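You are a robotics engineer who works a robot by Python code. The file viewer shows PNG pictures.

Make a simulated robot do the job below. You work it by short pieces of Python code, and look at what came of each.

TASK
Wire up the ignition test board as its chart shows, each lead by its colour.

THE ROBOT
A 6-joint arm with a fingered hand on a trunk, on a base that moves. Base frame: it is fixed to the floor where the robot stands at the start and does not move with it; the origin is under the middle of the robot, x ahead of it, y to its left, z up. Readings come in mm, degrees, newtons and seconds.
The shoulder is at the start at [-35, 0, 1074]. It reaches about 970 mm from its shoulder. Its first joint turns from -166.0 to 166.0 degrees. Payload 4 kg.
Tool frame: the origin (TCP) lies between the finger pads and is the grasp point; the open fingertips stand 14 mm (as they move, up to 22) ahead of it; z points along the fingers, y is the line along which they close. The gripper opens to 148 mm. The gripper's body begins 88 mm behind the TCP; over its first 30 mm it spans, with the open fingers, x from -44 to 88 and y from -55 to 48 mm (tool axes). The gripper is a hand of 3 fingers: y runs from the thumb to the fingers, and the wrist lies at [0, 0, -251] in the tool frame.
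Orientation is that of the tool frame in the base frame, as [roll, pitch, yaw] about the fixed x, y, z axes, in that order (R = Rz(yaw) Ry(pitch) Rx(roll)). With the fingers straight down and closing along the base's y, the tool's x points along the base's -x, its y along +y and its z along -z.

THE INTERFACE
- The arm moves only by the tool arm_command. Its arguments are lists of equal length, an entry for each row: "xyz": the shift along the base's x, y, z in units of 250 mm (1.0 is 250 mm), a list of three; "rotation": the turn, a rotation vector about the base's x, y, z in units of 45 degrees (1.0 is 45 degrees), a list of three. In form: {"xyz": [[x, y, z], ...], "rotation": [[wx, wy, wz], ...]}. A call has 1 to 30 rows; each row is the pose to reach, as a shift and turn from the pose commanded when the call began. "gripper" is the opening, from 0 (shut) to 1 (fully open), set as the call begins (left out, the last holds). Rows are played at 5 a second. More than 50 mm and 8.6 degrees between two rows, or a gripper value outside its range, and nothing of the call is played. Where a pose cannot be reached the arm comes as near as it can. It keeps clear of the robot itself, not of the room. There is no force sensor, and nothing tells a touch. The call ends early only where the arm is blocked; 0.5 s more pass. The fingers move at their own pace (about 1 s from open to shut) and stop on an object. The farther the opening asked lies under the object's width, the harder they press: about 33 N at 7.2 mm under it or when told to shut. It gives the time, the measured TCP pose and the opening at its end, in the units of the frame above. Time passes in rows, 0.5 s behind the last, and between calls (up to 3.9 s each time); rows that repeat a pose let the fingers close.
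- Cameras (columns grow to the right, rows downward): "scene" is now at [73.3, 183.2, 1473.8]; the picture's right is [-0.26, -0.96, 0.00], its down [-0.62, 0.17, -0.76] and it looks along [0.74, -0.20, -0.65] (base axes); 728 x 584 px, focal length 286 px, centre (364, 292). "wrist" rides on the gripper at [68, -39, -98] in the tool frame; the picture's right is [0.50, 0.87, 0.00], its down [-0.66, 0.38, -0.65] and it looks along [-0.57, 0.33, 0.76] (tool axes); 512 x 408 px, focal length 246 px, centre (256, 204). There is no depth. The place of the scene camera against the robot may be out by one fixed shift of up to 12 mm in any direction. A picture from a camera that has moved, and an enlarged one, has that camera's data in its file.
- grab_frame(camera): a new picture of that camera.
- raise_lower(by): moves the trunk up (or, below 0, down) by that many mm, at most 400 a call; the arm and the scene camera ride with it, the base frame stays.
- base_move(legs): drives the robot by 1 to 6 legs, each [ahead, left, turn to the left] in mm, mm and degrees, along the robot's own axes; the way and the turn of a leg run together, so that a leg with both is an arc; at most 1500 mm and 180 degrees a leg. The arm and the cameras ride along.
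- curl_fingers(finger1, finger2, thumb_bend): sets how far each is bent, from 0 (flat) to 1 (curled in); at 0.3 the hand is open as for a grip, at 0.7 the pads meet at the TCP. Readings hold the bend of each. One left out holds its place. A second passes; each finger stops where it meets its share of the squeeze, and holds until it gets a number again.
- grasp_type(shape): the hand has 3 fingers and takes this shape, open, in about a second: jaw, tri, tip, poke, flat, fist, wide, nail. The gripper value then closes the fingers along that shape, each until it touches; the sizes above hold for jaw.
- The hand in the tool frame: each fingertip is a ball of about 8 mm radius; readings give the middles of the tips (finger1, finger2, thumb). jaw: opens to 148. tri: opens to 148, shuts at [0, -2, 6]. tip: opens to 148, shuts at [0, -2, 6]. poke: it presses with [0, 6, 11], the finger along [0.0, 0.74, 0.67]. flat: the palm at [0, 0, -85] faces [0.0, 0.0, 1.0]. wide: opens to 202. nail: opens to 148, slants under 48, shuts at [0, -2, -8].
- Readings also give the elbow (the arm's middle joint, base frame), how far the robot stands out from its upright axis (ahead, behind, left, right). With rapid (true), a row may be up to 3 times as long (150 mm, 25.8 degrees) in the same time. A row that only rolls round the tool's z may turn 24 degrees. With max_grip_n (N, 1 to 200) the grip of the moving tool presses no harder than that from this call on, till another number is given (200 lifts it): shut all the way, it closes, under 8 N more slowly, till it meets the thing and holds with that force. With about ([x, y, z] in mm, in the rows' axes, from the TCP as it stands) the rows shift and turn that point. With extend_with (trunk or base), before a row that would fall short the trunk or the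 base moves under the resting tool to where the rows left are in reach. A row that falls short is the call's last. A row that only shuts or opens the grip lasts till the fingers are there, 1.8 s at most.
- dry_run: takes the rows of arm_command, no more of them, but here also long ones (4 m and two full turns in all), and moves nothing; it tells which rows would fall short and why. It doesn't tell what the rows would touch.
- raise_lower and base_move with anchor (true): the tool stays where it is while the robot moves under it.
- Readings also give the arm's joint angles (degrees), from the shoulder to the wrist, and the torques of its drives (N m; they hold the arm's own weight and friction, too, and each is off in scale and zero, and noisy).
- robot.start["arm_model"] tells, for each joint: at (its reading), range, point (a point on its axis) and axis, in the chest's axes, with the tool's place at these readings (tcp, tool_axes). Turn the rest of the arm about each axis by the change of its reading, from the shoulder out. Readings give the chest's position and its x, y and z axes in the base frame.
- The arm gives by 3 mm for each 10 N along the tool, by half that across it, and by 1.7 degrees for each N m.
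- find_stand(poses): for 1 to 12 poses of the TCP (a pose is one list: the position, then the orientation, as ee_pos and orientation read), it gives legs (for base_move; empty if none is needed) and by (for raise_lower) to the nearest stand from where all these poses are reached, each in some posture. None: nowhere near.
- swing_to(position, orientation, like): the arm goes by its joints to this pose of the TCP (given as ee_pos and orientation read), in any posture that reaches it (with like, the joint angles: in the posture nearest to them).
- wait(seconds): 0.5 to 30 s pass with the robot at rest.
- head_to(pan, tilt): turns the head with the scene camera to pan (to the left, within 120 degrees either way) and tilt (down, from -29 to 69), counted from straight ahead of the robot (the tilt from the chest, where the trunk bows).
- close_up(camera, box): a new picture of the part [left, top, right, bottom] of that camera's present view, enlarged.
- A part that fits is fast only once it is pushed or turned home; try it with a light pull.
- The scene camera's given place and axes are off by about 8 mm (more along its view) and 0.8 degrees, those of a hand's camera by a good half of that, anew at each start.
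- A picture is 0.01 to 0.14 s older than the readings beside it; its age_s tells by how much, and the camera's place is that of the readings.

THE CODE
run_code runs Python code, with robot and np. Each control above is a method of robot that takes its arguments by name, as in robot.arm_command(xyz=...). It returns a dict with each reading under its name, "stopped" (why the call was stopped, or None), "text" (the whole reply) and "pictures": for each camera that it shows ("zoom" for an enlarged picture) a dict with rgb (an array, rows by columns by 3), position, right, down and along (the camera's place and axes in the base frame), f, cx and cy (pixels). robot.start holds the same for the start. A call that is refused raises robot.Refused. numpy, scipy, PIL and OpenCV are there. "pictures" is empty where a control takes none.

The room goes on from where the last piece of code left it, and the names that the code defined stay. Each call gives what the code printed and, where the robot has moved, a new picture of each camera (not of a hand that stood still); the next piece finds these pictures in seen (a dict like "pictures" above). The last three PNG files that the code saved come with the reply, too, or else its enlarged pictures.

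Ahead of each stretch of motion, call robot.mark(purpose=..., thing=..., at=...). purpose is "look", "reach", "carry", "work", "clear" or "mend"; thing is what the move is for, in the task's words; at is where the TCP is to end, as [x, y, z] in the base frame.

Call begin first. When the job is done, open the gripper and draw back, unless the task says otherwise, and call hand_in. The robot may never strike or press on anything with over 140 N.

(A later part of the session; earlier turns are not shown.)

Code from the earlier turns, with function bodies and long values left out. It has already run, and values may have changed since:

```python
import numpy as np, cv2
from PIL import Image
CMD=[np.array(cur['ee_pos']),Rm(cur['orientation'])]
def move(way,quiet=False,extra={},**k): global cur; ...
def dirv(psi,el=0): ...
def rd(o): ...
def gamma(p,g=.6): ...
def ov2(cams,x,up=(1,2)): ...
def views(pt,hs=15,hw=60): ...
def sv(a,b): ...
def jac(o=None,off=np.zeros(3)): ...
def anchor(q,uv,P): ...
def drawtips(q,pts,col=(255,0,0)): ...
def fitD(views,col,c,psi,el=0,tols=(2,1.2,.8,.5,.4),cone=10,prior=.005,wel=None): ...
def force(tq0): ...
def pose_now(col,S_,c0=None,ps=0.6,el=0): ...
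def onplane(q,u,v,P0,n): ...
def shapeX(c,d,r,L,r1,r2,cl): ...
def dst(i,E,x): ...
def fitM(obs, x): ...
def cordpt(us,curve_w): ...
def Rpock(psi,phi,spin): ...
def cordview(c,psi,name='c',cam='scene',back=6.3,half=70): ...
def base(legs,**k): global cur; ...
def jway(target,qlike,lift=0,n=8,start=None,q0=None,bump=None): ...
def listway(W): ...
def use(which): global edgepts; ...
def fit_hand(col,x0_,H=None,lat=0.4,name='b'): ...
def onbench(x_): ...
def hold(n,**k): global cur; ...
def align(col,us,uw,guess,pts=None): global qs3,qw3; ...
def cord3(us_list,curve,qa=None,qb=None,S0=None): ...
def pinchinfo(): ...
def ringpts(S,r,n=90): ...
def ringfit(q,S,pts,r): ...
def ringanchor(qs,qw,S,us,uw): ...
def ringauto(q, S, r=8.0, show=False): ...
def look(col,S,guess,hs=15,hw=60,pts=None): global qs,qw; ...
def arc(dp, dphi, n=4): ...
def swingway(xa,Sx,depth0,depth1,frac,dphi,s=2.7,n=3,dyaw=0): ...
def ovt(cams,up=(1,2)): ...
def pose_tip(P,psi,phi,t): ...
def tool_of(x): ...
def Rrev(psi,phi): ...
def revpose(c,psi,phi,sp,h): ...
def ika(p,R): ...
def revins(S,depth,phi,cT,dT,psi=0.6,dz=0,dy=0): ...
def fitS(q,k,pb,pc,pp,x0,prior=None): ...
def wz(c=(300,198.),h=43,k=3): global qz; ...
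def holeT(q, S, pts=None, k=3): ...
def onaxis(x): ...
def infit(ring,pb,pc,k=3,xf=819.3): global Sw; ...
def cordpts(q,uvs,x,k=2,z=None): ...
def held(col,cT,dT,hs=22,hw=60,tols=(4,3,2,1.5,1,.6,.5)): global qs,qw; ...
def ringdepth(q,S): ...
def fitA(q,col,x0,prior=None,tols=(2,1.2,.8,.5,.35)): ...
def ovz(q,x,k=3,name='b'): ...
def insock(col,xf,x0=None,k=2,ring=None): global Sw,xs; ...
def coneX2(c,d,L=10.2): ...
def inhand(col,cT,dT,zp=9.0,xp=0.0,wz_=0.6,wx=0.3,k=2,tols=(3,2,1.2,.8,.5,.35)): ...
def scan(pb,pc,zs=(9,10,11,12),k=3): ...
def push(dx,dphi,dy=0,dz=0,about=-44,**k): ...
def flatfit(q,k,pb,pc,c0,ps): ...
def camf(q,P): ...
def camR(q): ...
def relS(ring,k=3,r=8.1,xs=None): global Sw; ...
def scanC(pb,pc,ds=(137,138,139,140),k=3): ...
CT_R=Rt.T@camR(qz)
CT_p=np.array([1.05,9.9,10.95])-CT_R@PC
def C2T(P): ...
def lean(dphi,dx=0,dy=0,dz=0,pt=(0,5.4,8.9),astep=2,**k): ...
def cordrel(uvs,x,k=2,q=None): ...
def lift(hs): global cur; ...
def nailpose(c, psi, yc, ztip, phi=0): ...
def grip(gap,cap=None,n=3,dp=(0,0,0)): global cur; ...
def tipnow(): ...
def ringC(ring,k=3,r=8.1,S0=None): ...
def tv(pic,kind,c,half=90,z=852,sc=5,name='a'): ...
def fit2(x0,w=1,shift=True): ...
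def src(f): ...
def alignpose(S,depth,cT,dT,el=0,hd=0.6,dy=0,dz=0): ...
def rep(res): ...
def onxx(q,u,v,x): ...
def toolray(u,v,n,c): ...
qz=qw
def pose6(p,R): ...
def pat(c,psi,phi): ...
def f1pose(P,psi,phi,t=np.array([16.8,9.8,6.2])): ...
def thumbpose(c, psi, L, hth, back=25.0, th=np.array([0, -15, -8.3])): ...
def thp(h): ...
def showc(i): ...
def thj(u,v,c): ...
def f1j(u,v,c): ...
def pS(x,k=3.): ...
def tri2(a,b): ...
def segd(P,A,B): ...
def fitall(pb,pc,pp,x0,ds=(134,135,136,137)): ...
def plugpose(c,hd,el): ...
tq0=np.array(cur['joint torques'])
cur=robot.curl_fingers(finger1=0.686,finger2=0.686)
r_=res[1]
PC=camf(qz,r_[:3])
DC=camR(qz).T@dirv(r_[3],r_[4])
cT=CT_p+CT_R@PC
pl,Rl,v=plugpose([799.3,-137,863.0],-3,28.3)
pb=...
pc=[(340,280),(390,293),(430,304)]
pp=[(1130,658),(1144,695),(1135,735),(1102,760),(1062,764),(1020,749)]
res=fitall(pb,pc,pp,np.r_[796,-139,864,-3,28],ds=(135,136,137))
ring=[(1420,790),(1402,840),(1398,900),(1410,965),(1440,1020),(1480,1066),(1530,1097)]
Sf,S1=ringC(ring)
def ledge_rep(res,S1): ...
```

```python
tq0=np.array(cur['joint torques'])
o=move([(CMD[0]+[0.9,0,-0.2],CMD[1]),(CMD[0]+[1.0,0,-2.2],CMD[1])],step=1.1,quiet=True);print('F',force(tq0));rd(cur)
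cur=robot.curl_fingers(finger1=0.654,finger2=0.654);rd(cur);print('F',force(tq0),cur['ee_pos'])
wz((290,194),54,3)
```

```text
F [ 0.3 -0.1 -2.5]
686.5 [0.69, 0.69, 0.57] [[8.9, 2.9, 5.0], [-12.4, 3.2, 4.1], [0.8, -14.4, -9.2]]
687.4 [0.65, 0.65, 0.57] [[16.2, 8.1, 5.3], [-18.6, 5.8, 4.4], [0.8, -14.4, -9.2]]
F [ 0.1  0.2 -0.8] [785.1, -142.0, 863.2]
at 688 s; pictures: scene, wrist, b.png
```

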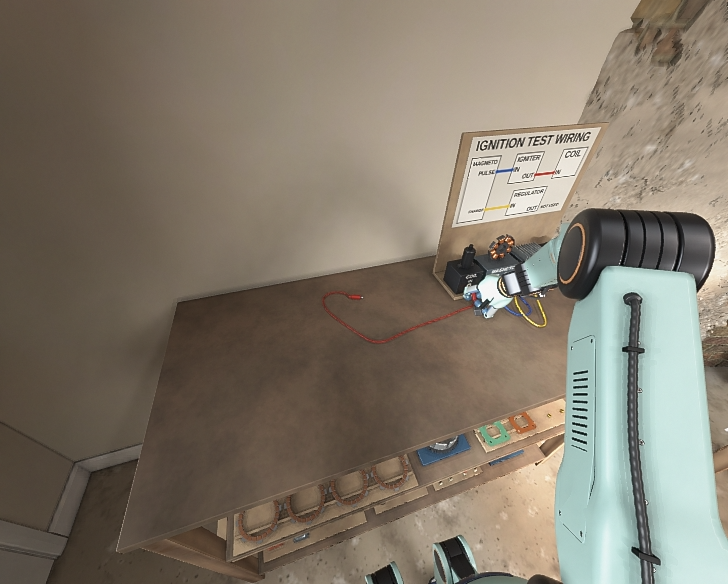

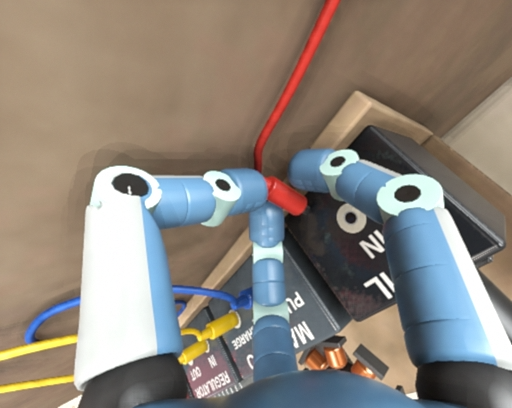

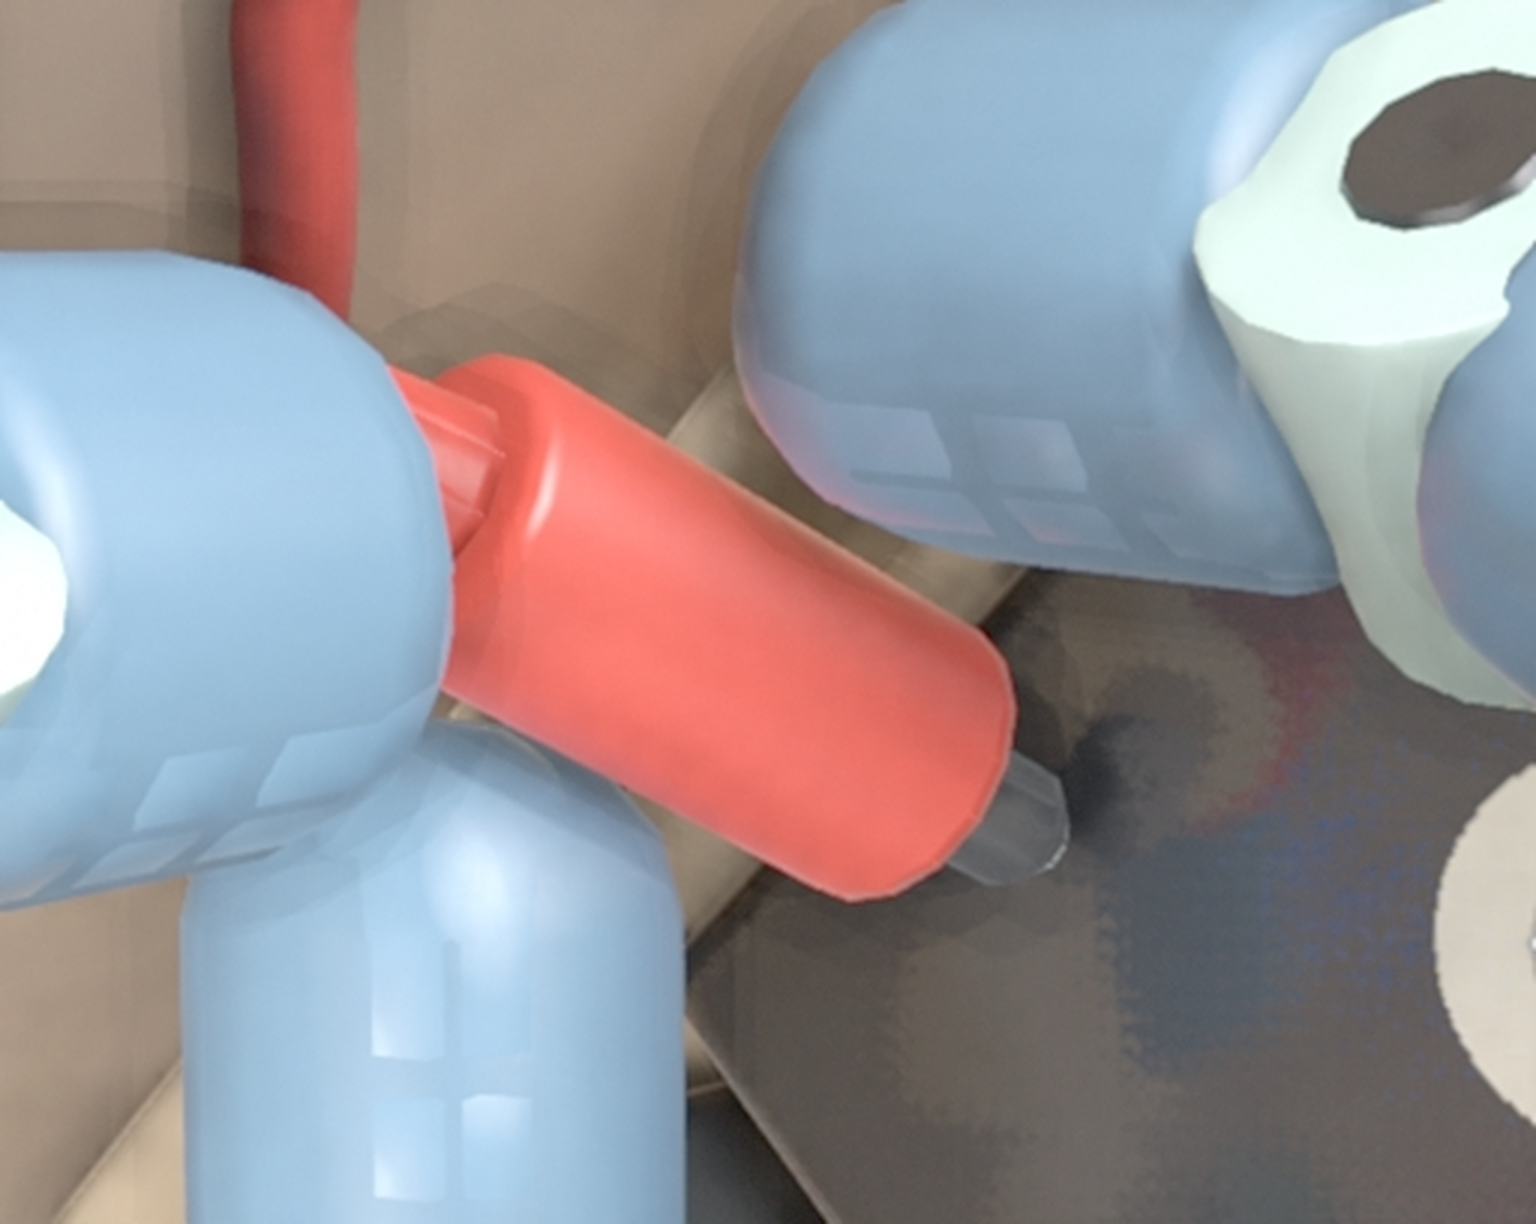

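```python
pb=[(438,378),(468,360),(500,353),(535,363),(600,400),(670,443),(780,508),(880,570),(975,629),(1003,658),(1016,700),(1011,750),(992,805),(958,852),(925,878),(888,897),(850,901),(815,887),(740,847),(640,793),(540,739),(450,690)]
pc=[(395,367),(428,379)]
pp=[(1020,754),(1055,778),(1069,815),(1062,852),(1035,877),(990,885),(958,872)]
res=fitall(pb,pc,pp,np.r_[796,-139,864,-10,28],ds=(134,135,136))
ring=[(1530,770),(1485,805),(1450,860),(1434,930),(1442,1000),(1470,1060),(1510,1108)]
Sf,S1=ringC(ring);ledge_rep(res[:2],S1)
q_old=qz;wz((290,194),54,3);print(np.abs(qz['rgb'].astype(float)-q_old['rgb']).mean())
```

```text
None 7 [ 793.7 -141.9  864.5  -11.4   27.1] 0.232 depth 134.3 tool [0.2 7.2 5.2] yaw -9.4 pitch 9.4 z@y6 5.0 tip [ 813.1 -145.9  874.6]
None 0 [ 794.7 -142.5  864.   -10.7   28.4] 0.058 depth 135.5 tool [-0.4  7.8  6.2] yaw -8.6 pitch 8.1 z@y6 5.9 tip [ 813.9 -146.2  874.6]
134 0 [ 793.5 -141.8  864.6  -11.5   26.5] 0.073 depth 134.0 tool [0.3 7.2 5. ] yaw -9.6 pitch 9.9 z@y6 4.8 tip [ 813.  -145.8  874.5]
135 0 [ 794.3 -142.3  864.2  -11.    27.8] 0.059 depth 135.0 tool [-0.2  7.5  5.8] yaw -8.9 pitch 8.7 z@y6 5.6 tip [ 813.6 -146.   874.5]
136 0 [ 795.1 -142.8  863.8  -10.4   29.1] 0.058 depth 136.0 tool [-0.6  7.9  6.6] yaw -8.3 pitch 7.5 z@y6 6.3 tip [ 814.2 -146.3  874.6]
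ring free [ 817.64 -131.64  892.49] 0.2 cam [ 51.49   7.75 133.79] | on old depth [ 817.63 -131.56  892.43] cam [ 51.49   7.66 133.76]
s_e 12.0 gap to edge 0.7 tail h -0.4 tip to face 3.2
s_e 11.2 gap to edge 0.1 tail h -1.4 tip to face 2.4
7.680303436478758
at 688 s; pictures: b.png
```

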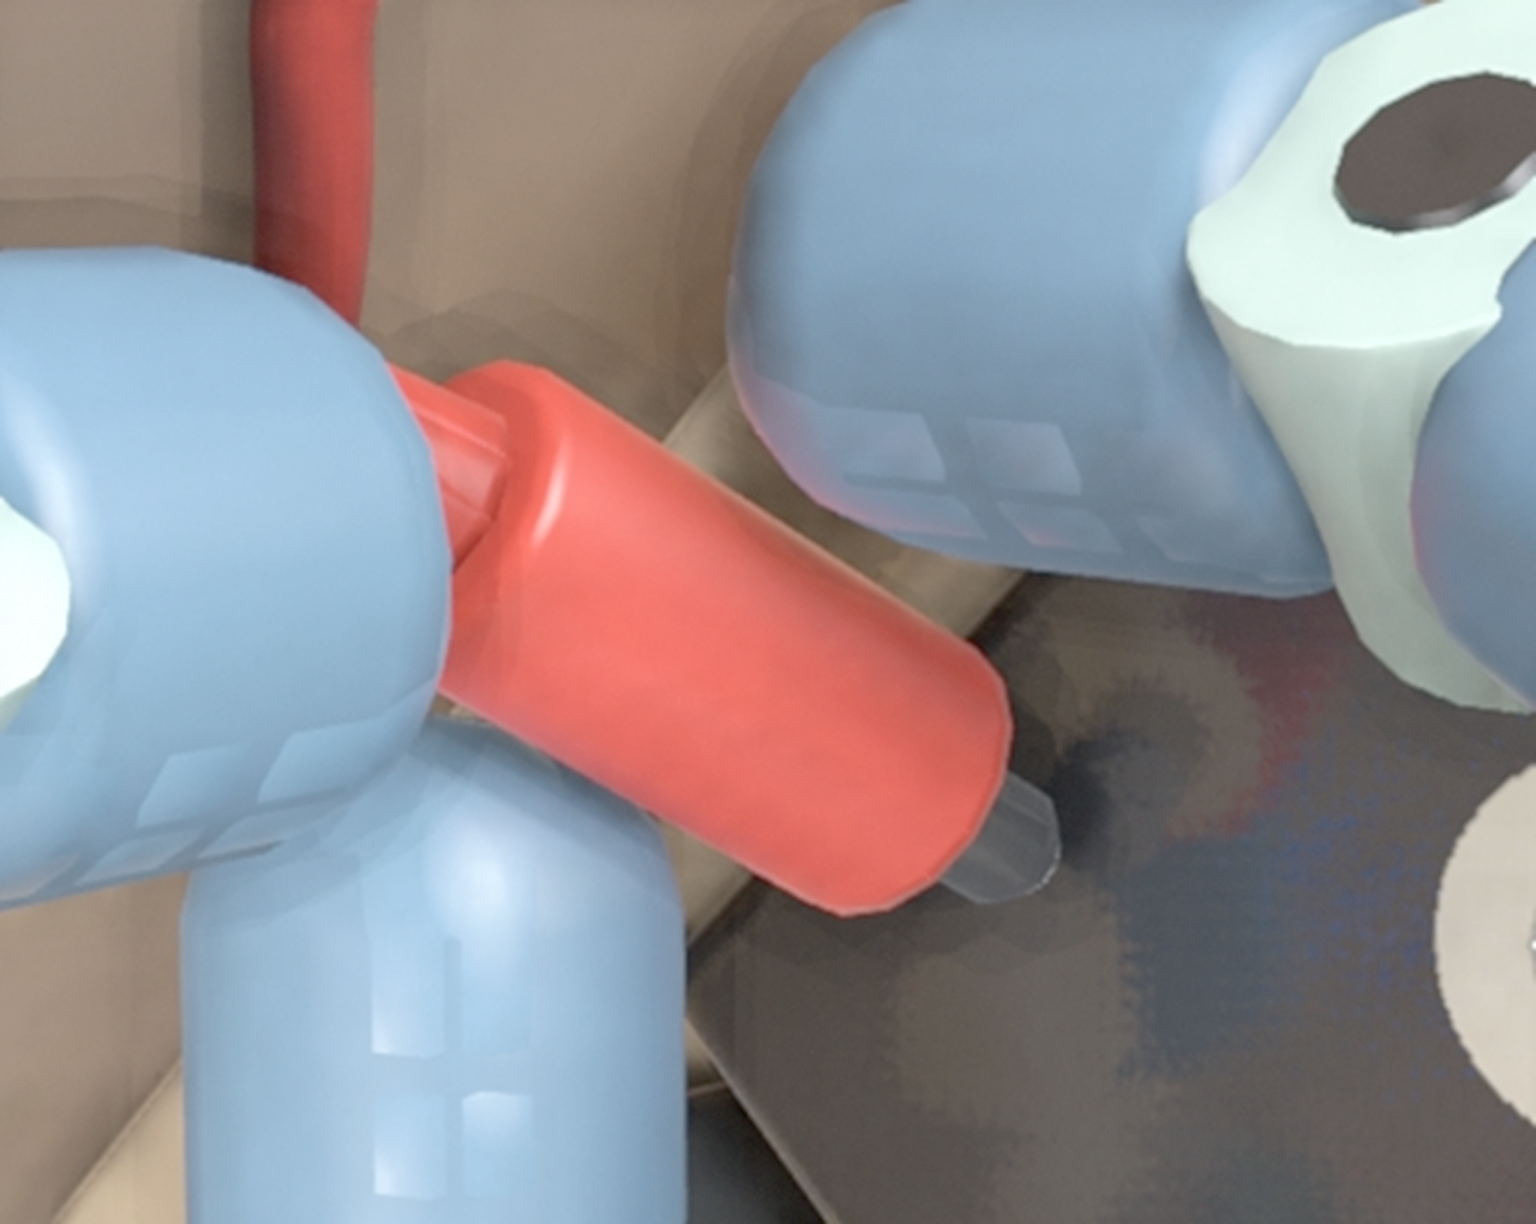

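```python
cur=robot.curl_fingers(finger1=0.698,finger2=0.692);rd(cur);print('F',force(tq0),cur['ee_pos'])
wz((290,194),54,3)
```

```text
689.1 [0.7, 0.64, 0.57] [[7.8, 4.1, 4.8], [-13.5, 10.0, 8.8], [0.6, -14.1, -8.4]]
F [ 1.  -0.3 -1.1] [785.1, -141.8, 863.3]
at 689 s; pictures: scene, wrist, b.png
```

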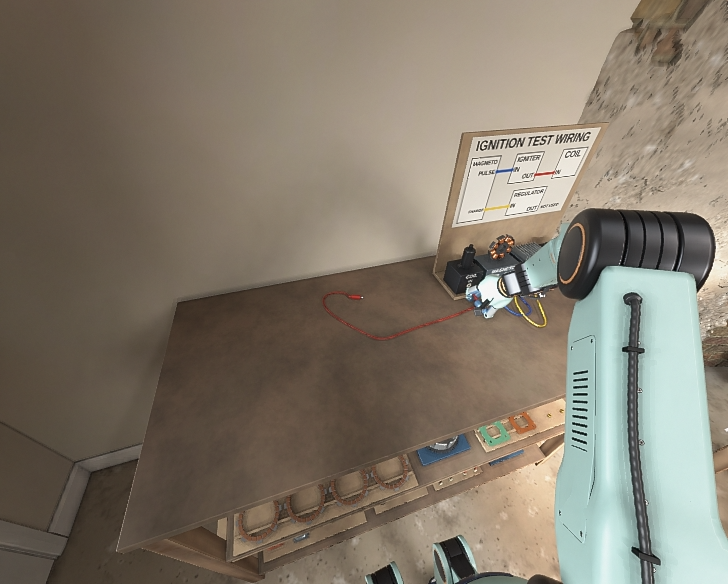

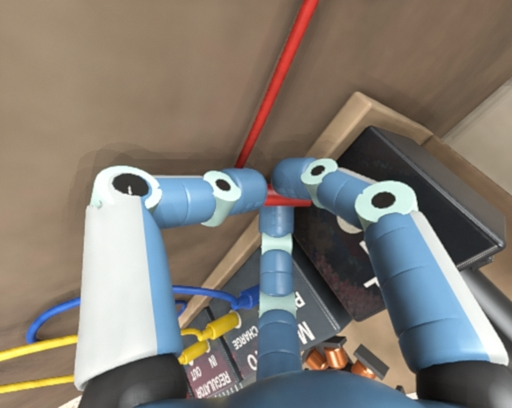

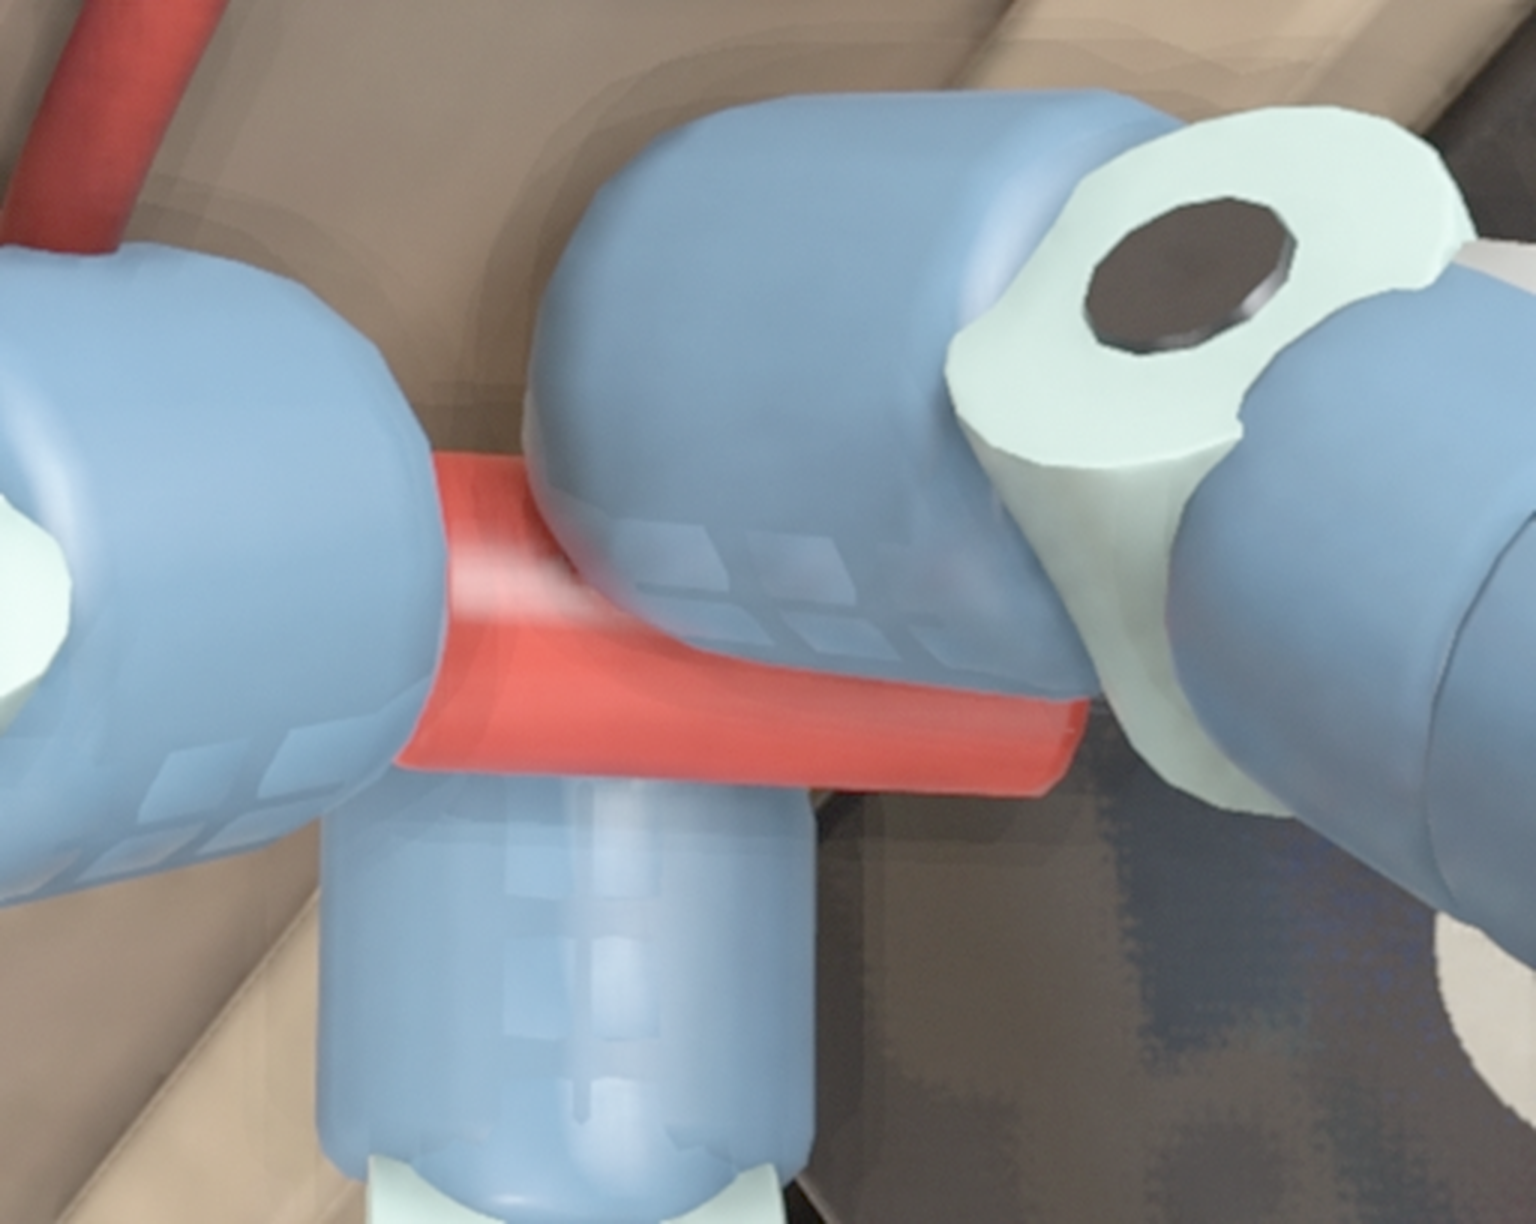

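```python
wz((290,198),54,3)
qs,_=views(np.array([795,-140,866.]),hs=20);Image.fromarray(gamma(qs)).resize((1092,876),Image.LANCZOS).save('a.png')
```

```text
at 690 s; pictures: b.png, a.png
```

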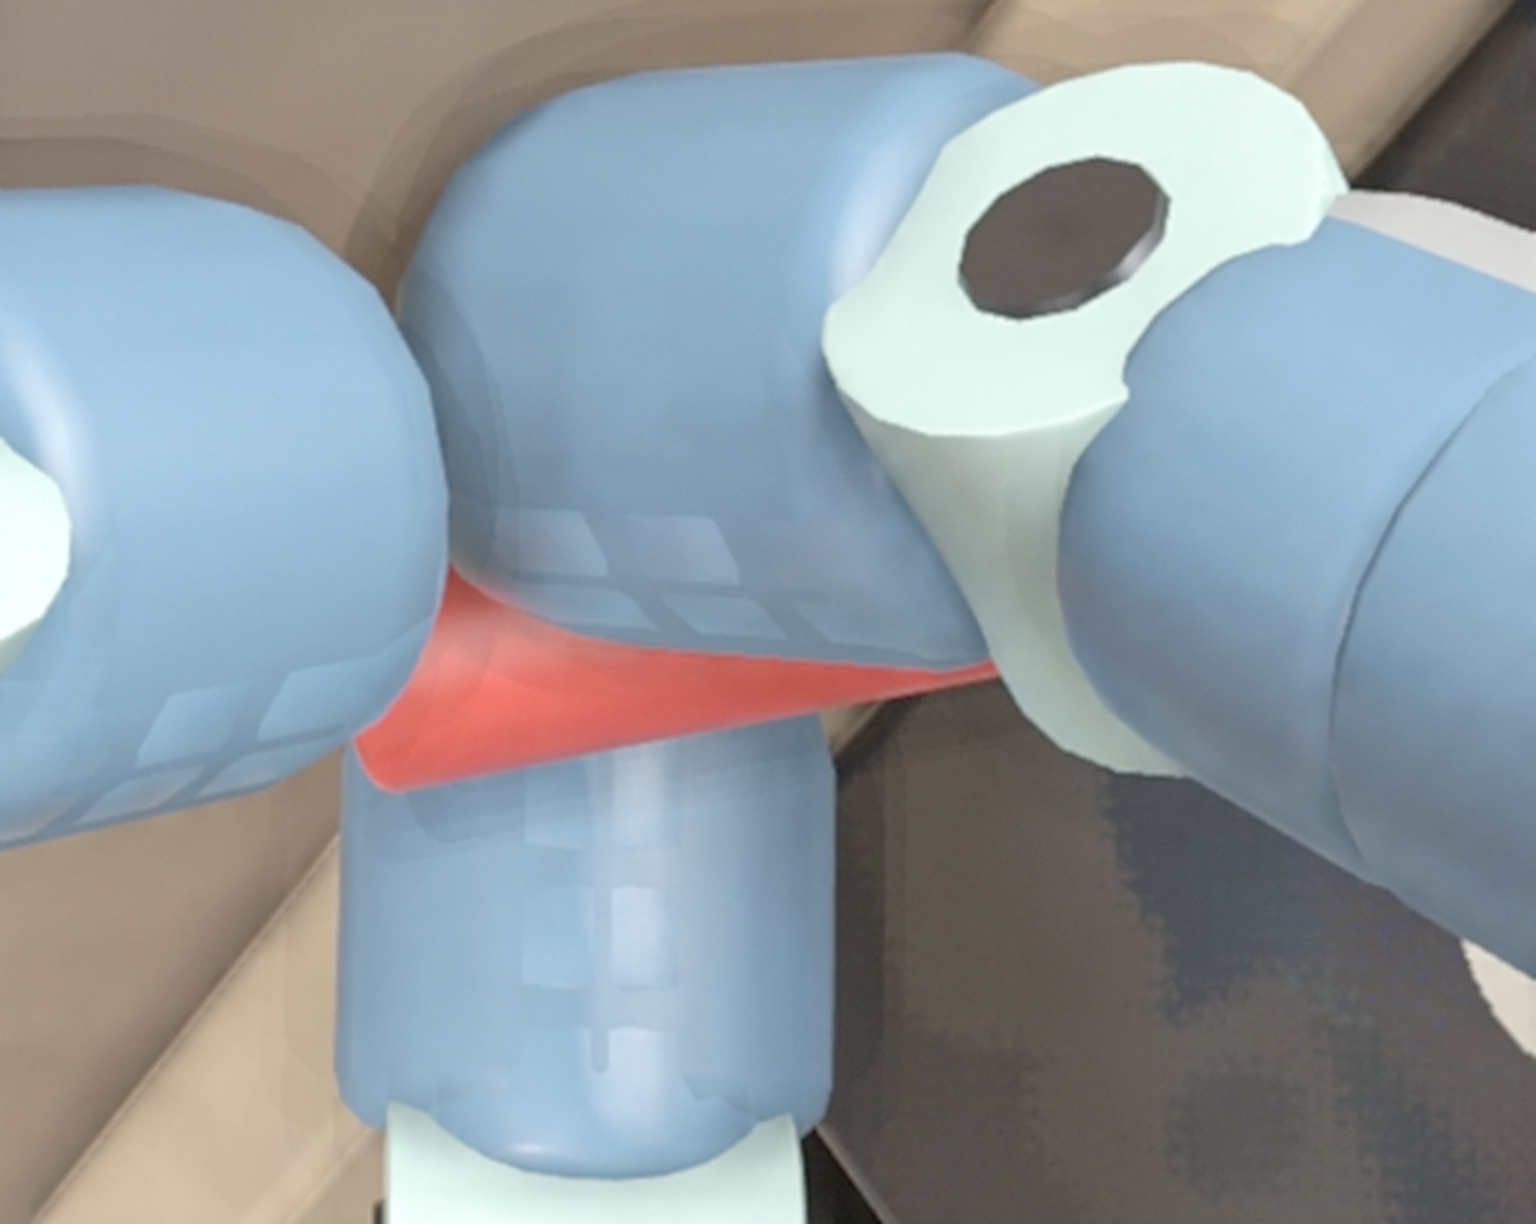

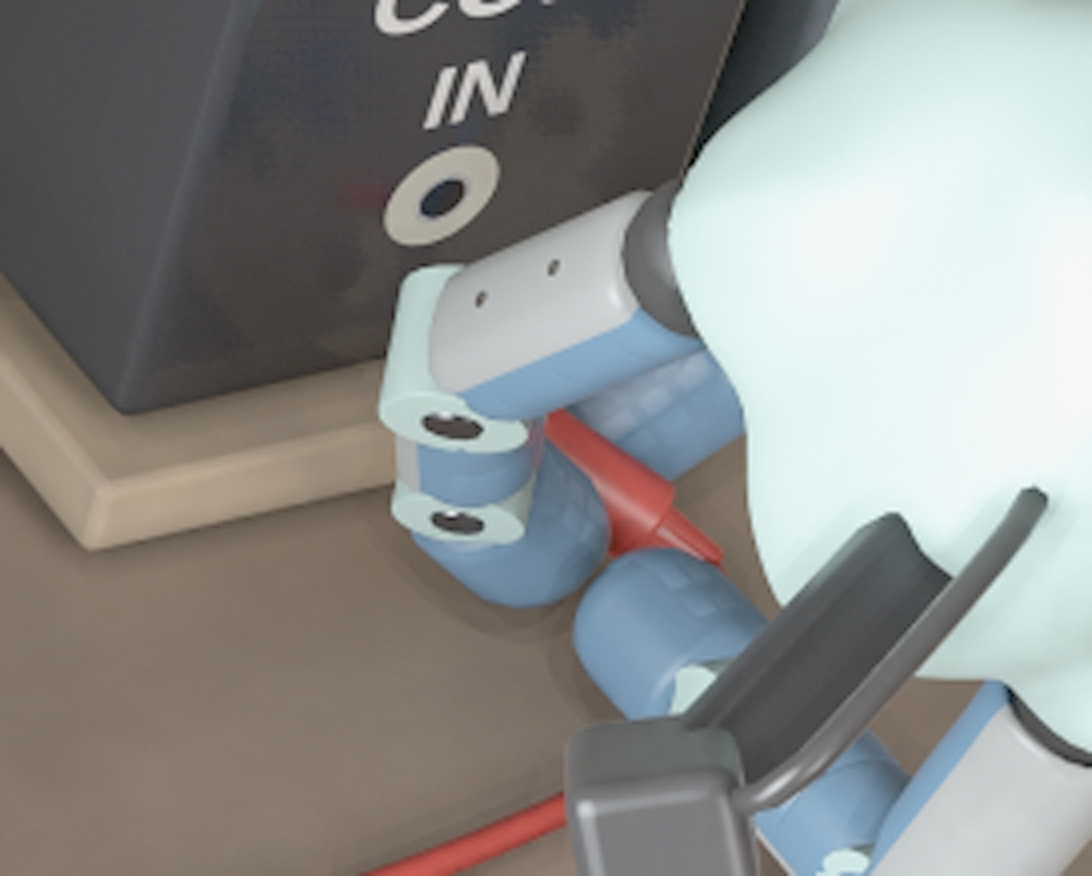

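```python
robot.mark(purpose='mend',thing='red lead, first plug: let it settle on the ledge',at=[float(a) for a in CMD[0]])
cur=robot.curl_fingers(finger1=0.642,finger2=0.642);rd(cur);print('F',force(tq0),cur['ee_pos'])
wz((290,198),57,3)
```

```text
690.9 [0.64, 0.63, 0.57] [[17.2, 10.1, 6.1], [-18.1, 9.3, 6.0], [0.6, -14.1, -8.4]]
F [-0.8  0.2  0.4] [785.3, -142.0, 863.0]
at 691 s; pictures: scene, wrist, b.png
```

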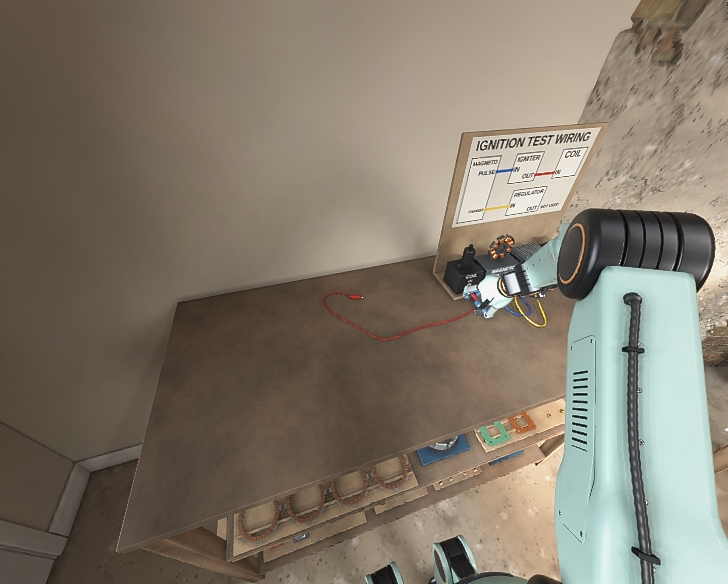

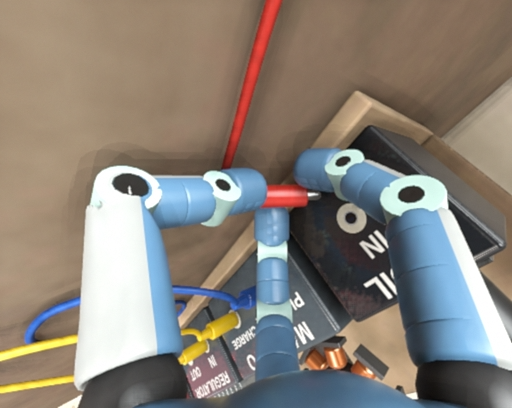

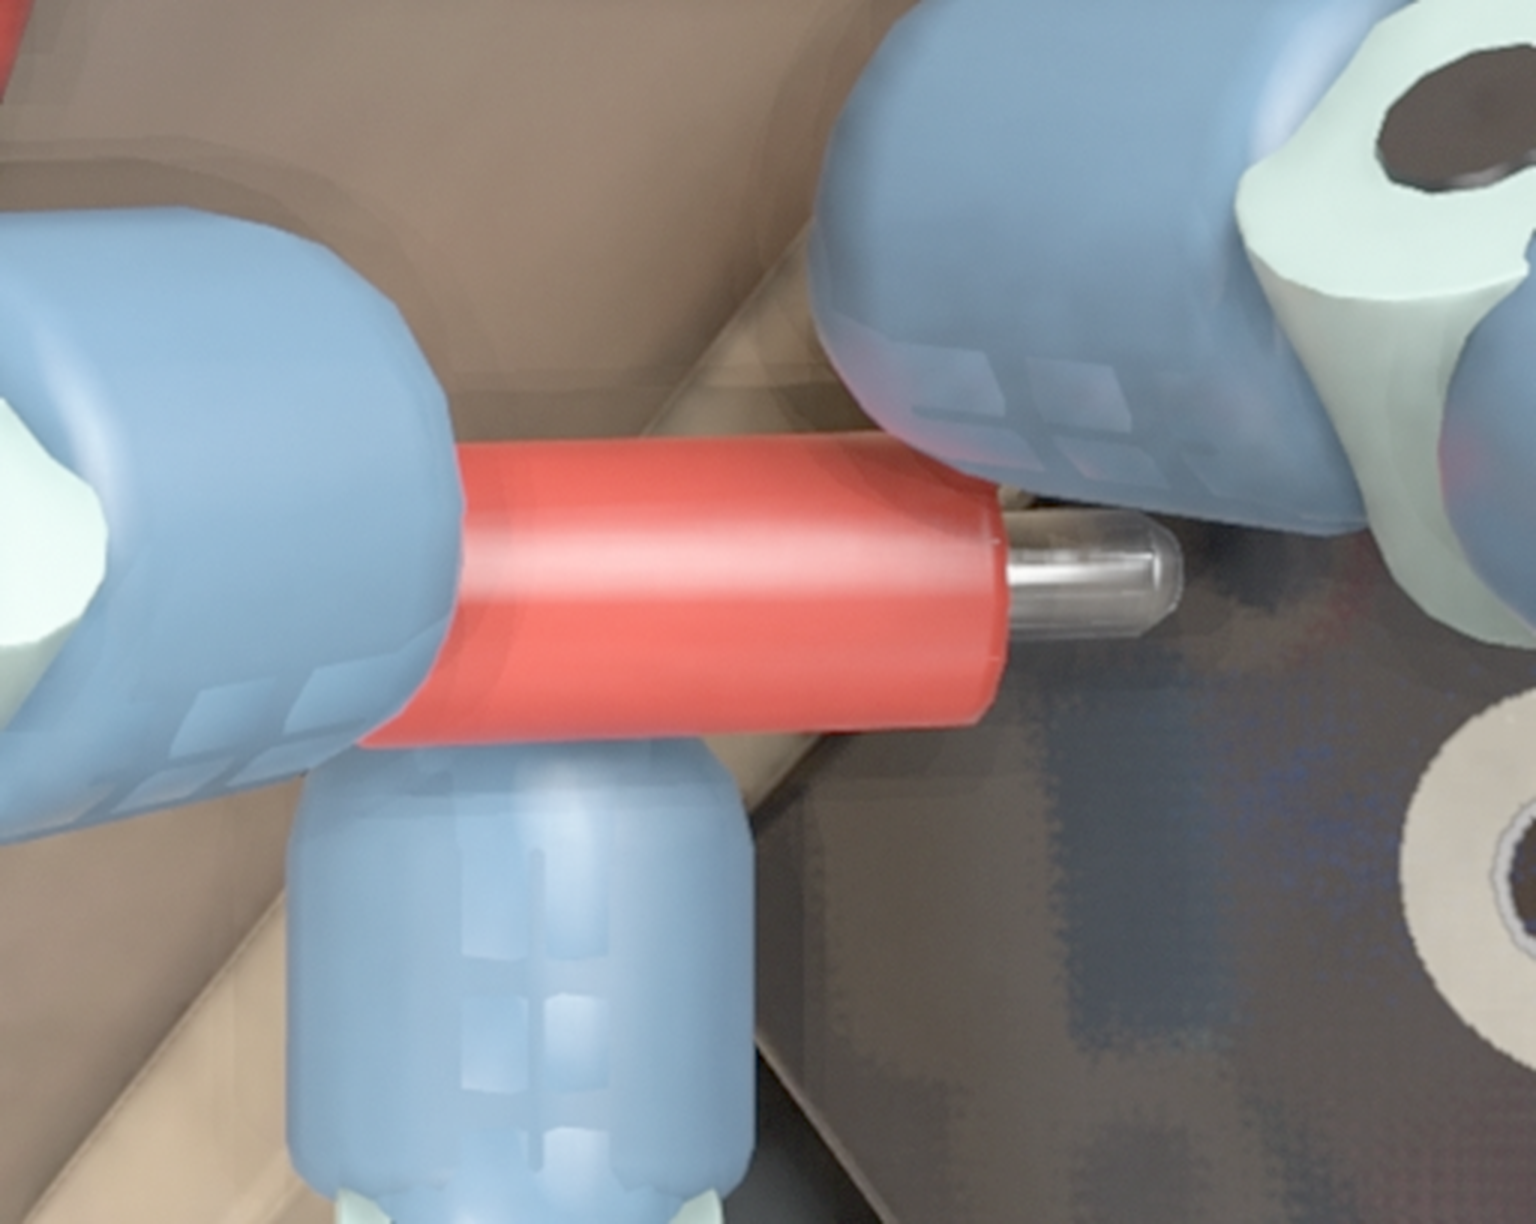

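```python
wz((290,198),57,3)
qs,_=views(np.array([795,-140,866.]),hs=20);Image.fromarray(gamma(qs)).resize((1092,876),Image.LANCZOS).save('a.png')
pb=[(470,445),(560,441),(660,437),(780,433),(870,431),(999,492),(1007,550),(1009,610),(1003,670),(992,705),(975,723),(900,727),(780,732),(640,738),(500,743),(400,747),(368,746)]
pp=[(1020,513),(1080,511),(1135,511),(1168,528),(1183,565),(1176,607),(1140,635),(1080,639),(1020,641)]
res=fitall(pb,[],pp,np.r_[796,-143,862,25,22],ds=(134,136,138))
ring=[(1525,690),(1470,727),(1425,780),(1400,855),(1407,930),(1435,990),(1480,1040),(1530,1072)]
Sf,S1=ringC(ring)
```

```text
None 9 [ 791.6 -141.3  865.    30.8   26.6] 0.304 depth 132.7 tool [0.  5.5 3.9] yaw 28.2 pitch 5.8 z@y6 3.9 tip [ 808.7 -131.1  874.9]
None 0 [ 794.2 -142.5  864.1   36.3   29. ] 0.026 depth 135.6 tool [-1.1  7.   6.1] yaw 31.9 pitch 1.9 z@y6 6.1 tip [ 809.8 -131.   874.8]
134 0 [ 792.8 -141.8  864.6   35.8   28.9] 0.061 depth 134.0 tool [-0.5  6.2  4.9] yaw 31.6 pitch 2.1 z@y6 4.9 tip [ 808.6 -130.4  875.3]
136 0 [ 794.5 -142.6  864.    36.4   29. ] 0.029 depth 136.0 tool [-1.3  7.2  6.4] yaw 32.0 pitch 1.8 z@y6 6.4 tip [ 810.1 -131.1  874.7]
138 0 [ 796.1 -143.5  863.4   35.9   28.7] 0.101 depth 137.9 tool [-2.2  8.1  7.9] yaw 31.7 pitch 2.3 z@y6 7.8 tip [ 811.9 -132.1  874. ]
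ring free [ 814.52 -129.35  893.87] 0.65 cam [ 50.44   7.72 130.38] | on old depth [ 817.94 -131.07  893.03] cam [ 51.54   7.88 134.13]
at 691 s; pictures: b.png, a.png
```

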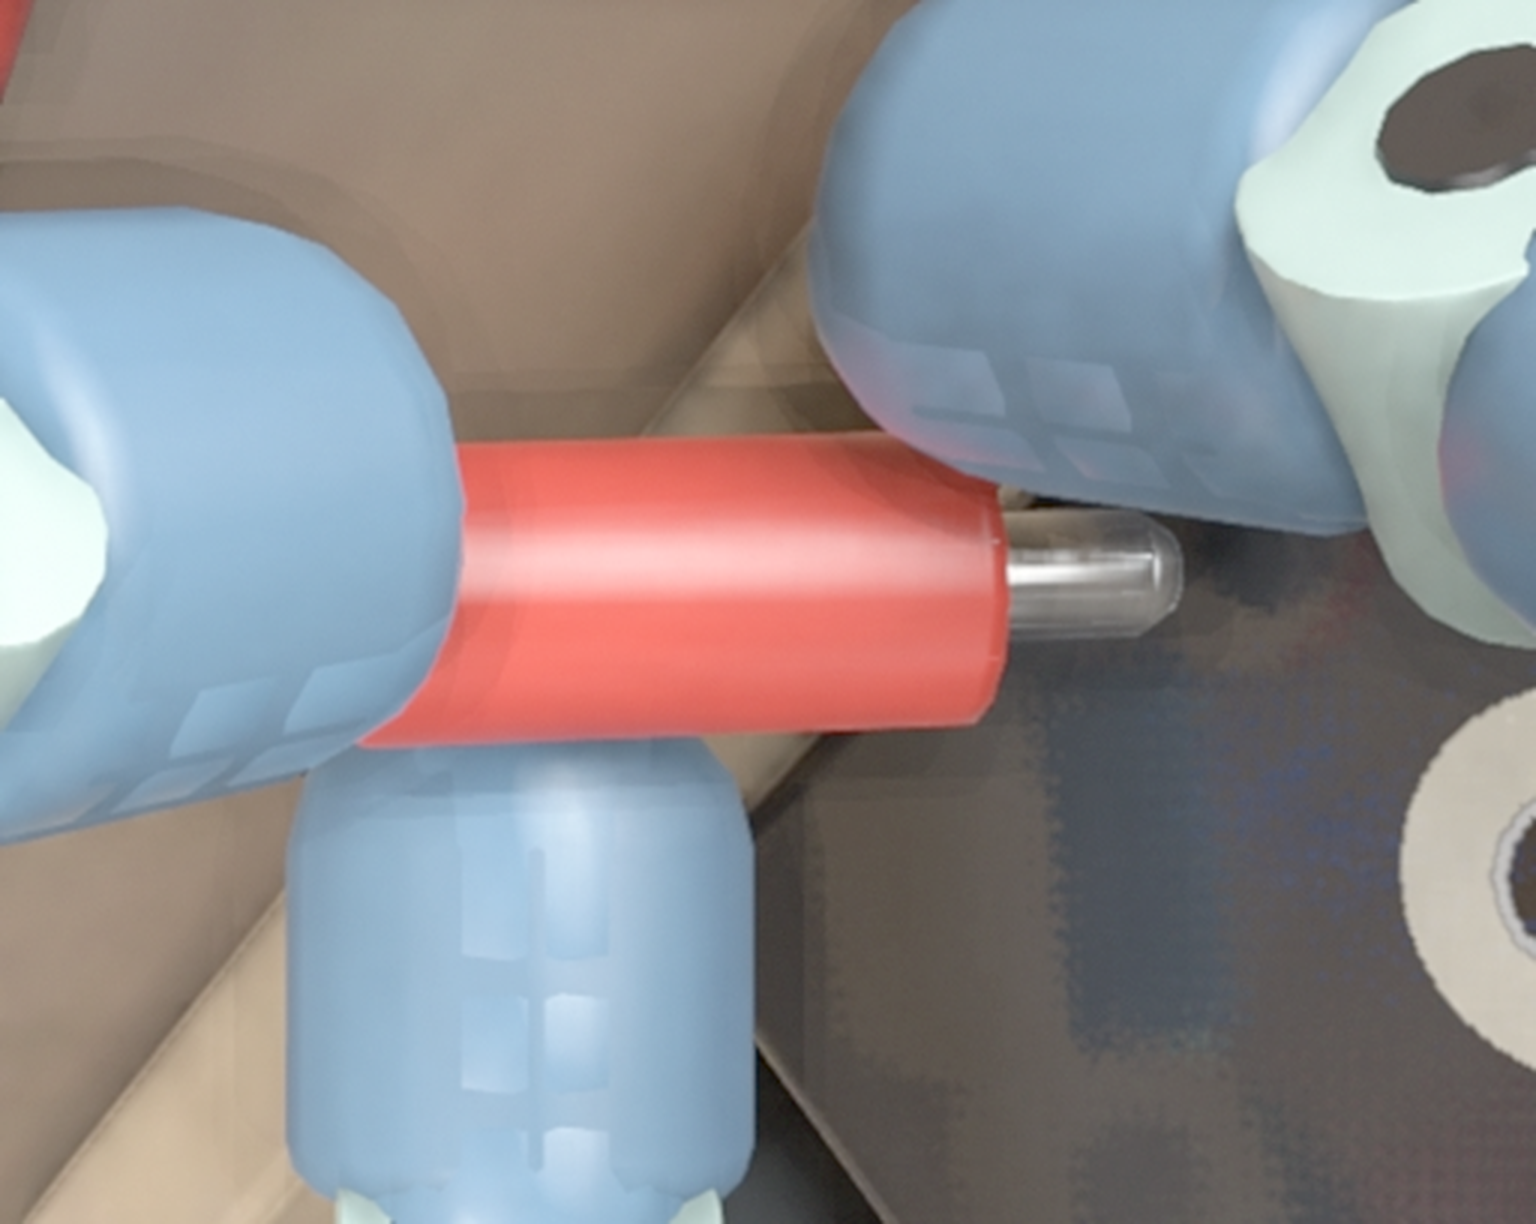

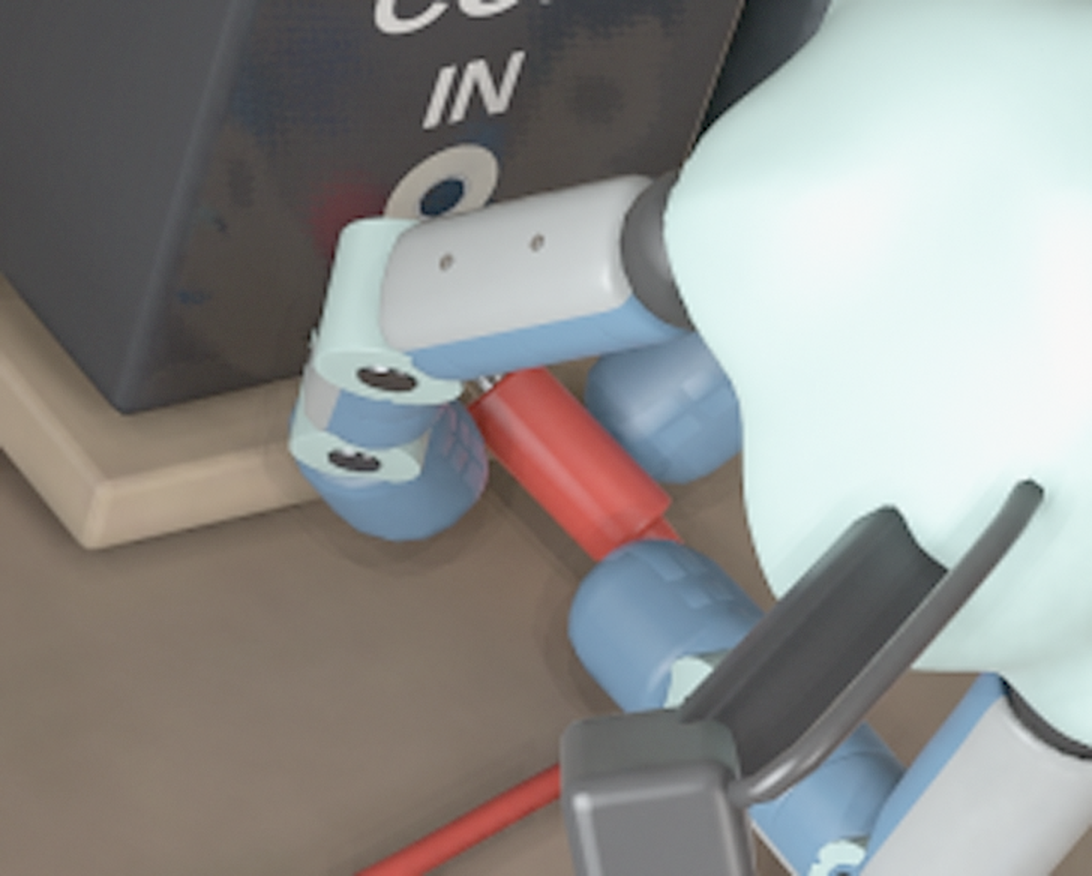

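```python
fT=np.array([0,10,6.]);F0=CMD[0]+CMD[1]@fT
R1=Rrev(-0.8,29);R2=Rrev(0,29)
w=[(F0+[-0.6,-1.0,0.3]-R1@fT,R1),(F0+[-0.8,-15,0.3]-R2@fT,R2)]
robot.mark(purpose='mend',thing='red lead, first plug: square it on the ledge',at=[float(a) for a in w[-1][0]])
o=move(w,step=2.6,astep=3.5);print('F',force(tq0));rd(cur)
wz((290,194),57,3)
```

```text
t 693.0 pos [784.5, -156.8, 865.3] err [-3.29 -2.47 -0.05] aerr [ 0.1 -0.1  0.1] 
 q [36.6, 44.9, 0.0, 75.9, 42.1, 33.7, -66.8] tips [[17.4, 9.2, 6.1], [-17.6, 10.4, 5.6], [0.6, -14.1, -8.4]] [0.64, 0.64, 0.57] base [200.5, 203.5, 0.4] chest [133.8, 202.6, 1078.1]
F [-0.2 -0.2  0.7]
693.0 [0.64, 0.64, 0.57] [[17.4, 9.2, 6.1], [-17.6, 10.4, 5.6], [0.6, -14.1, -8.4]]
at 693 s; pictures: scene, wrist, b.png
```

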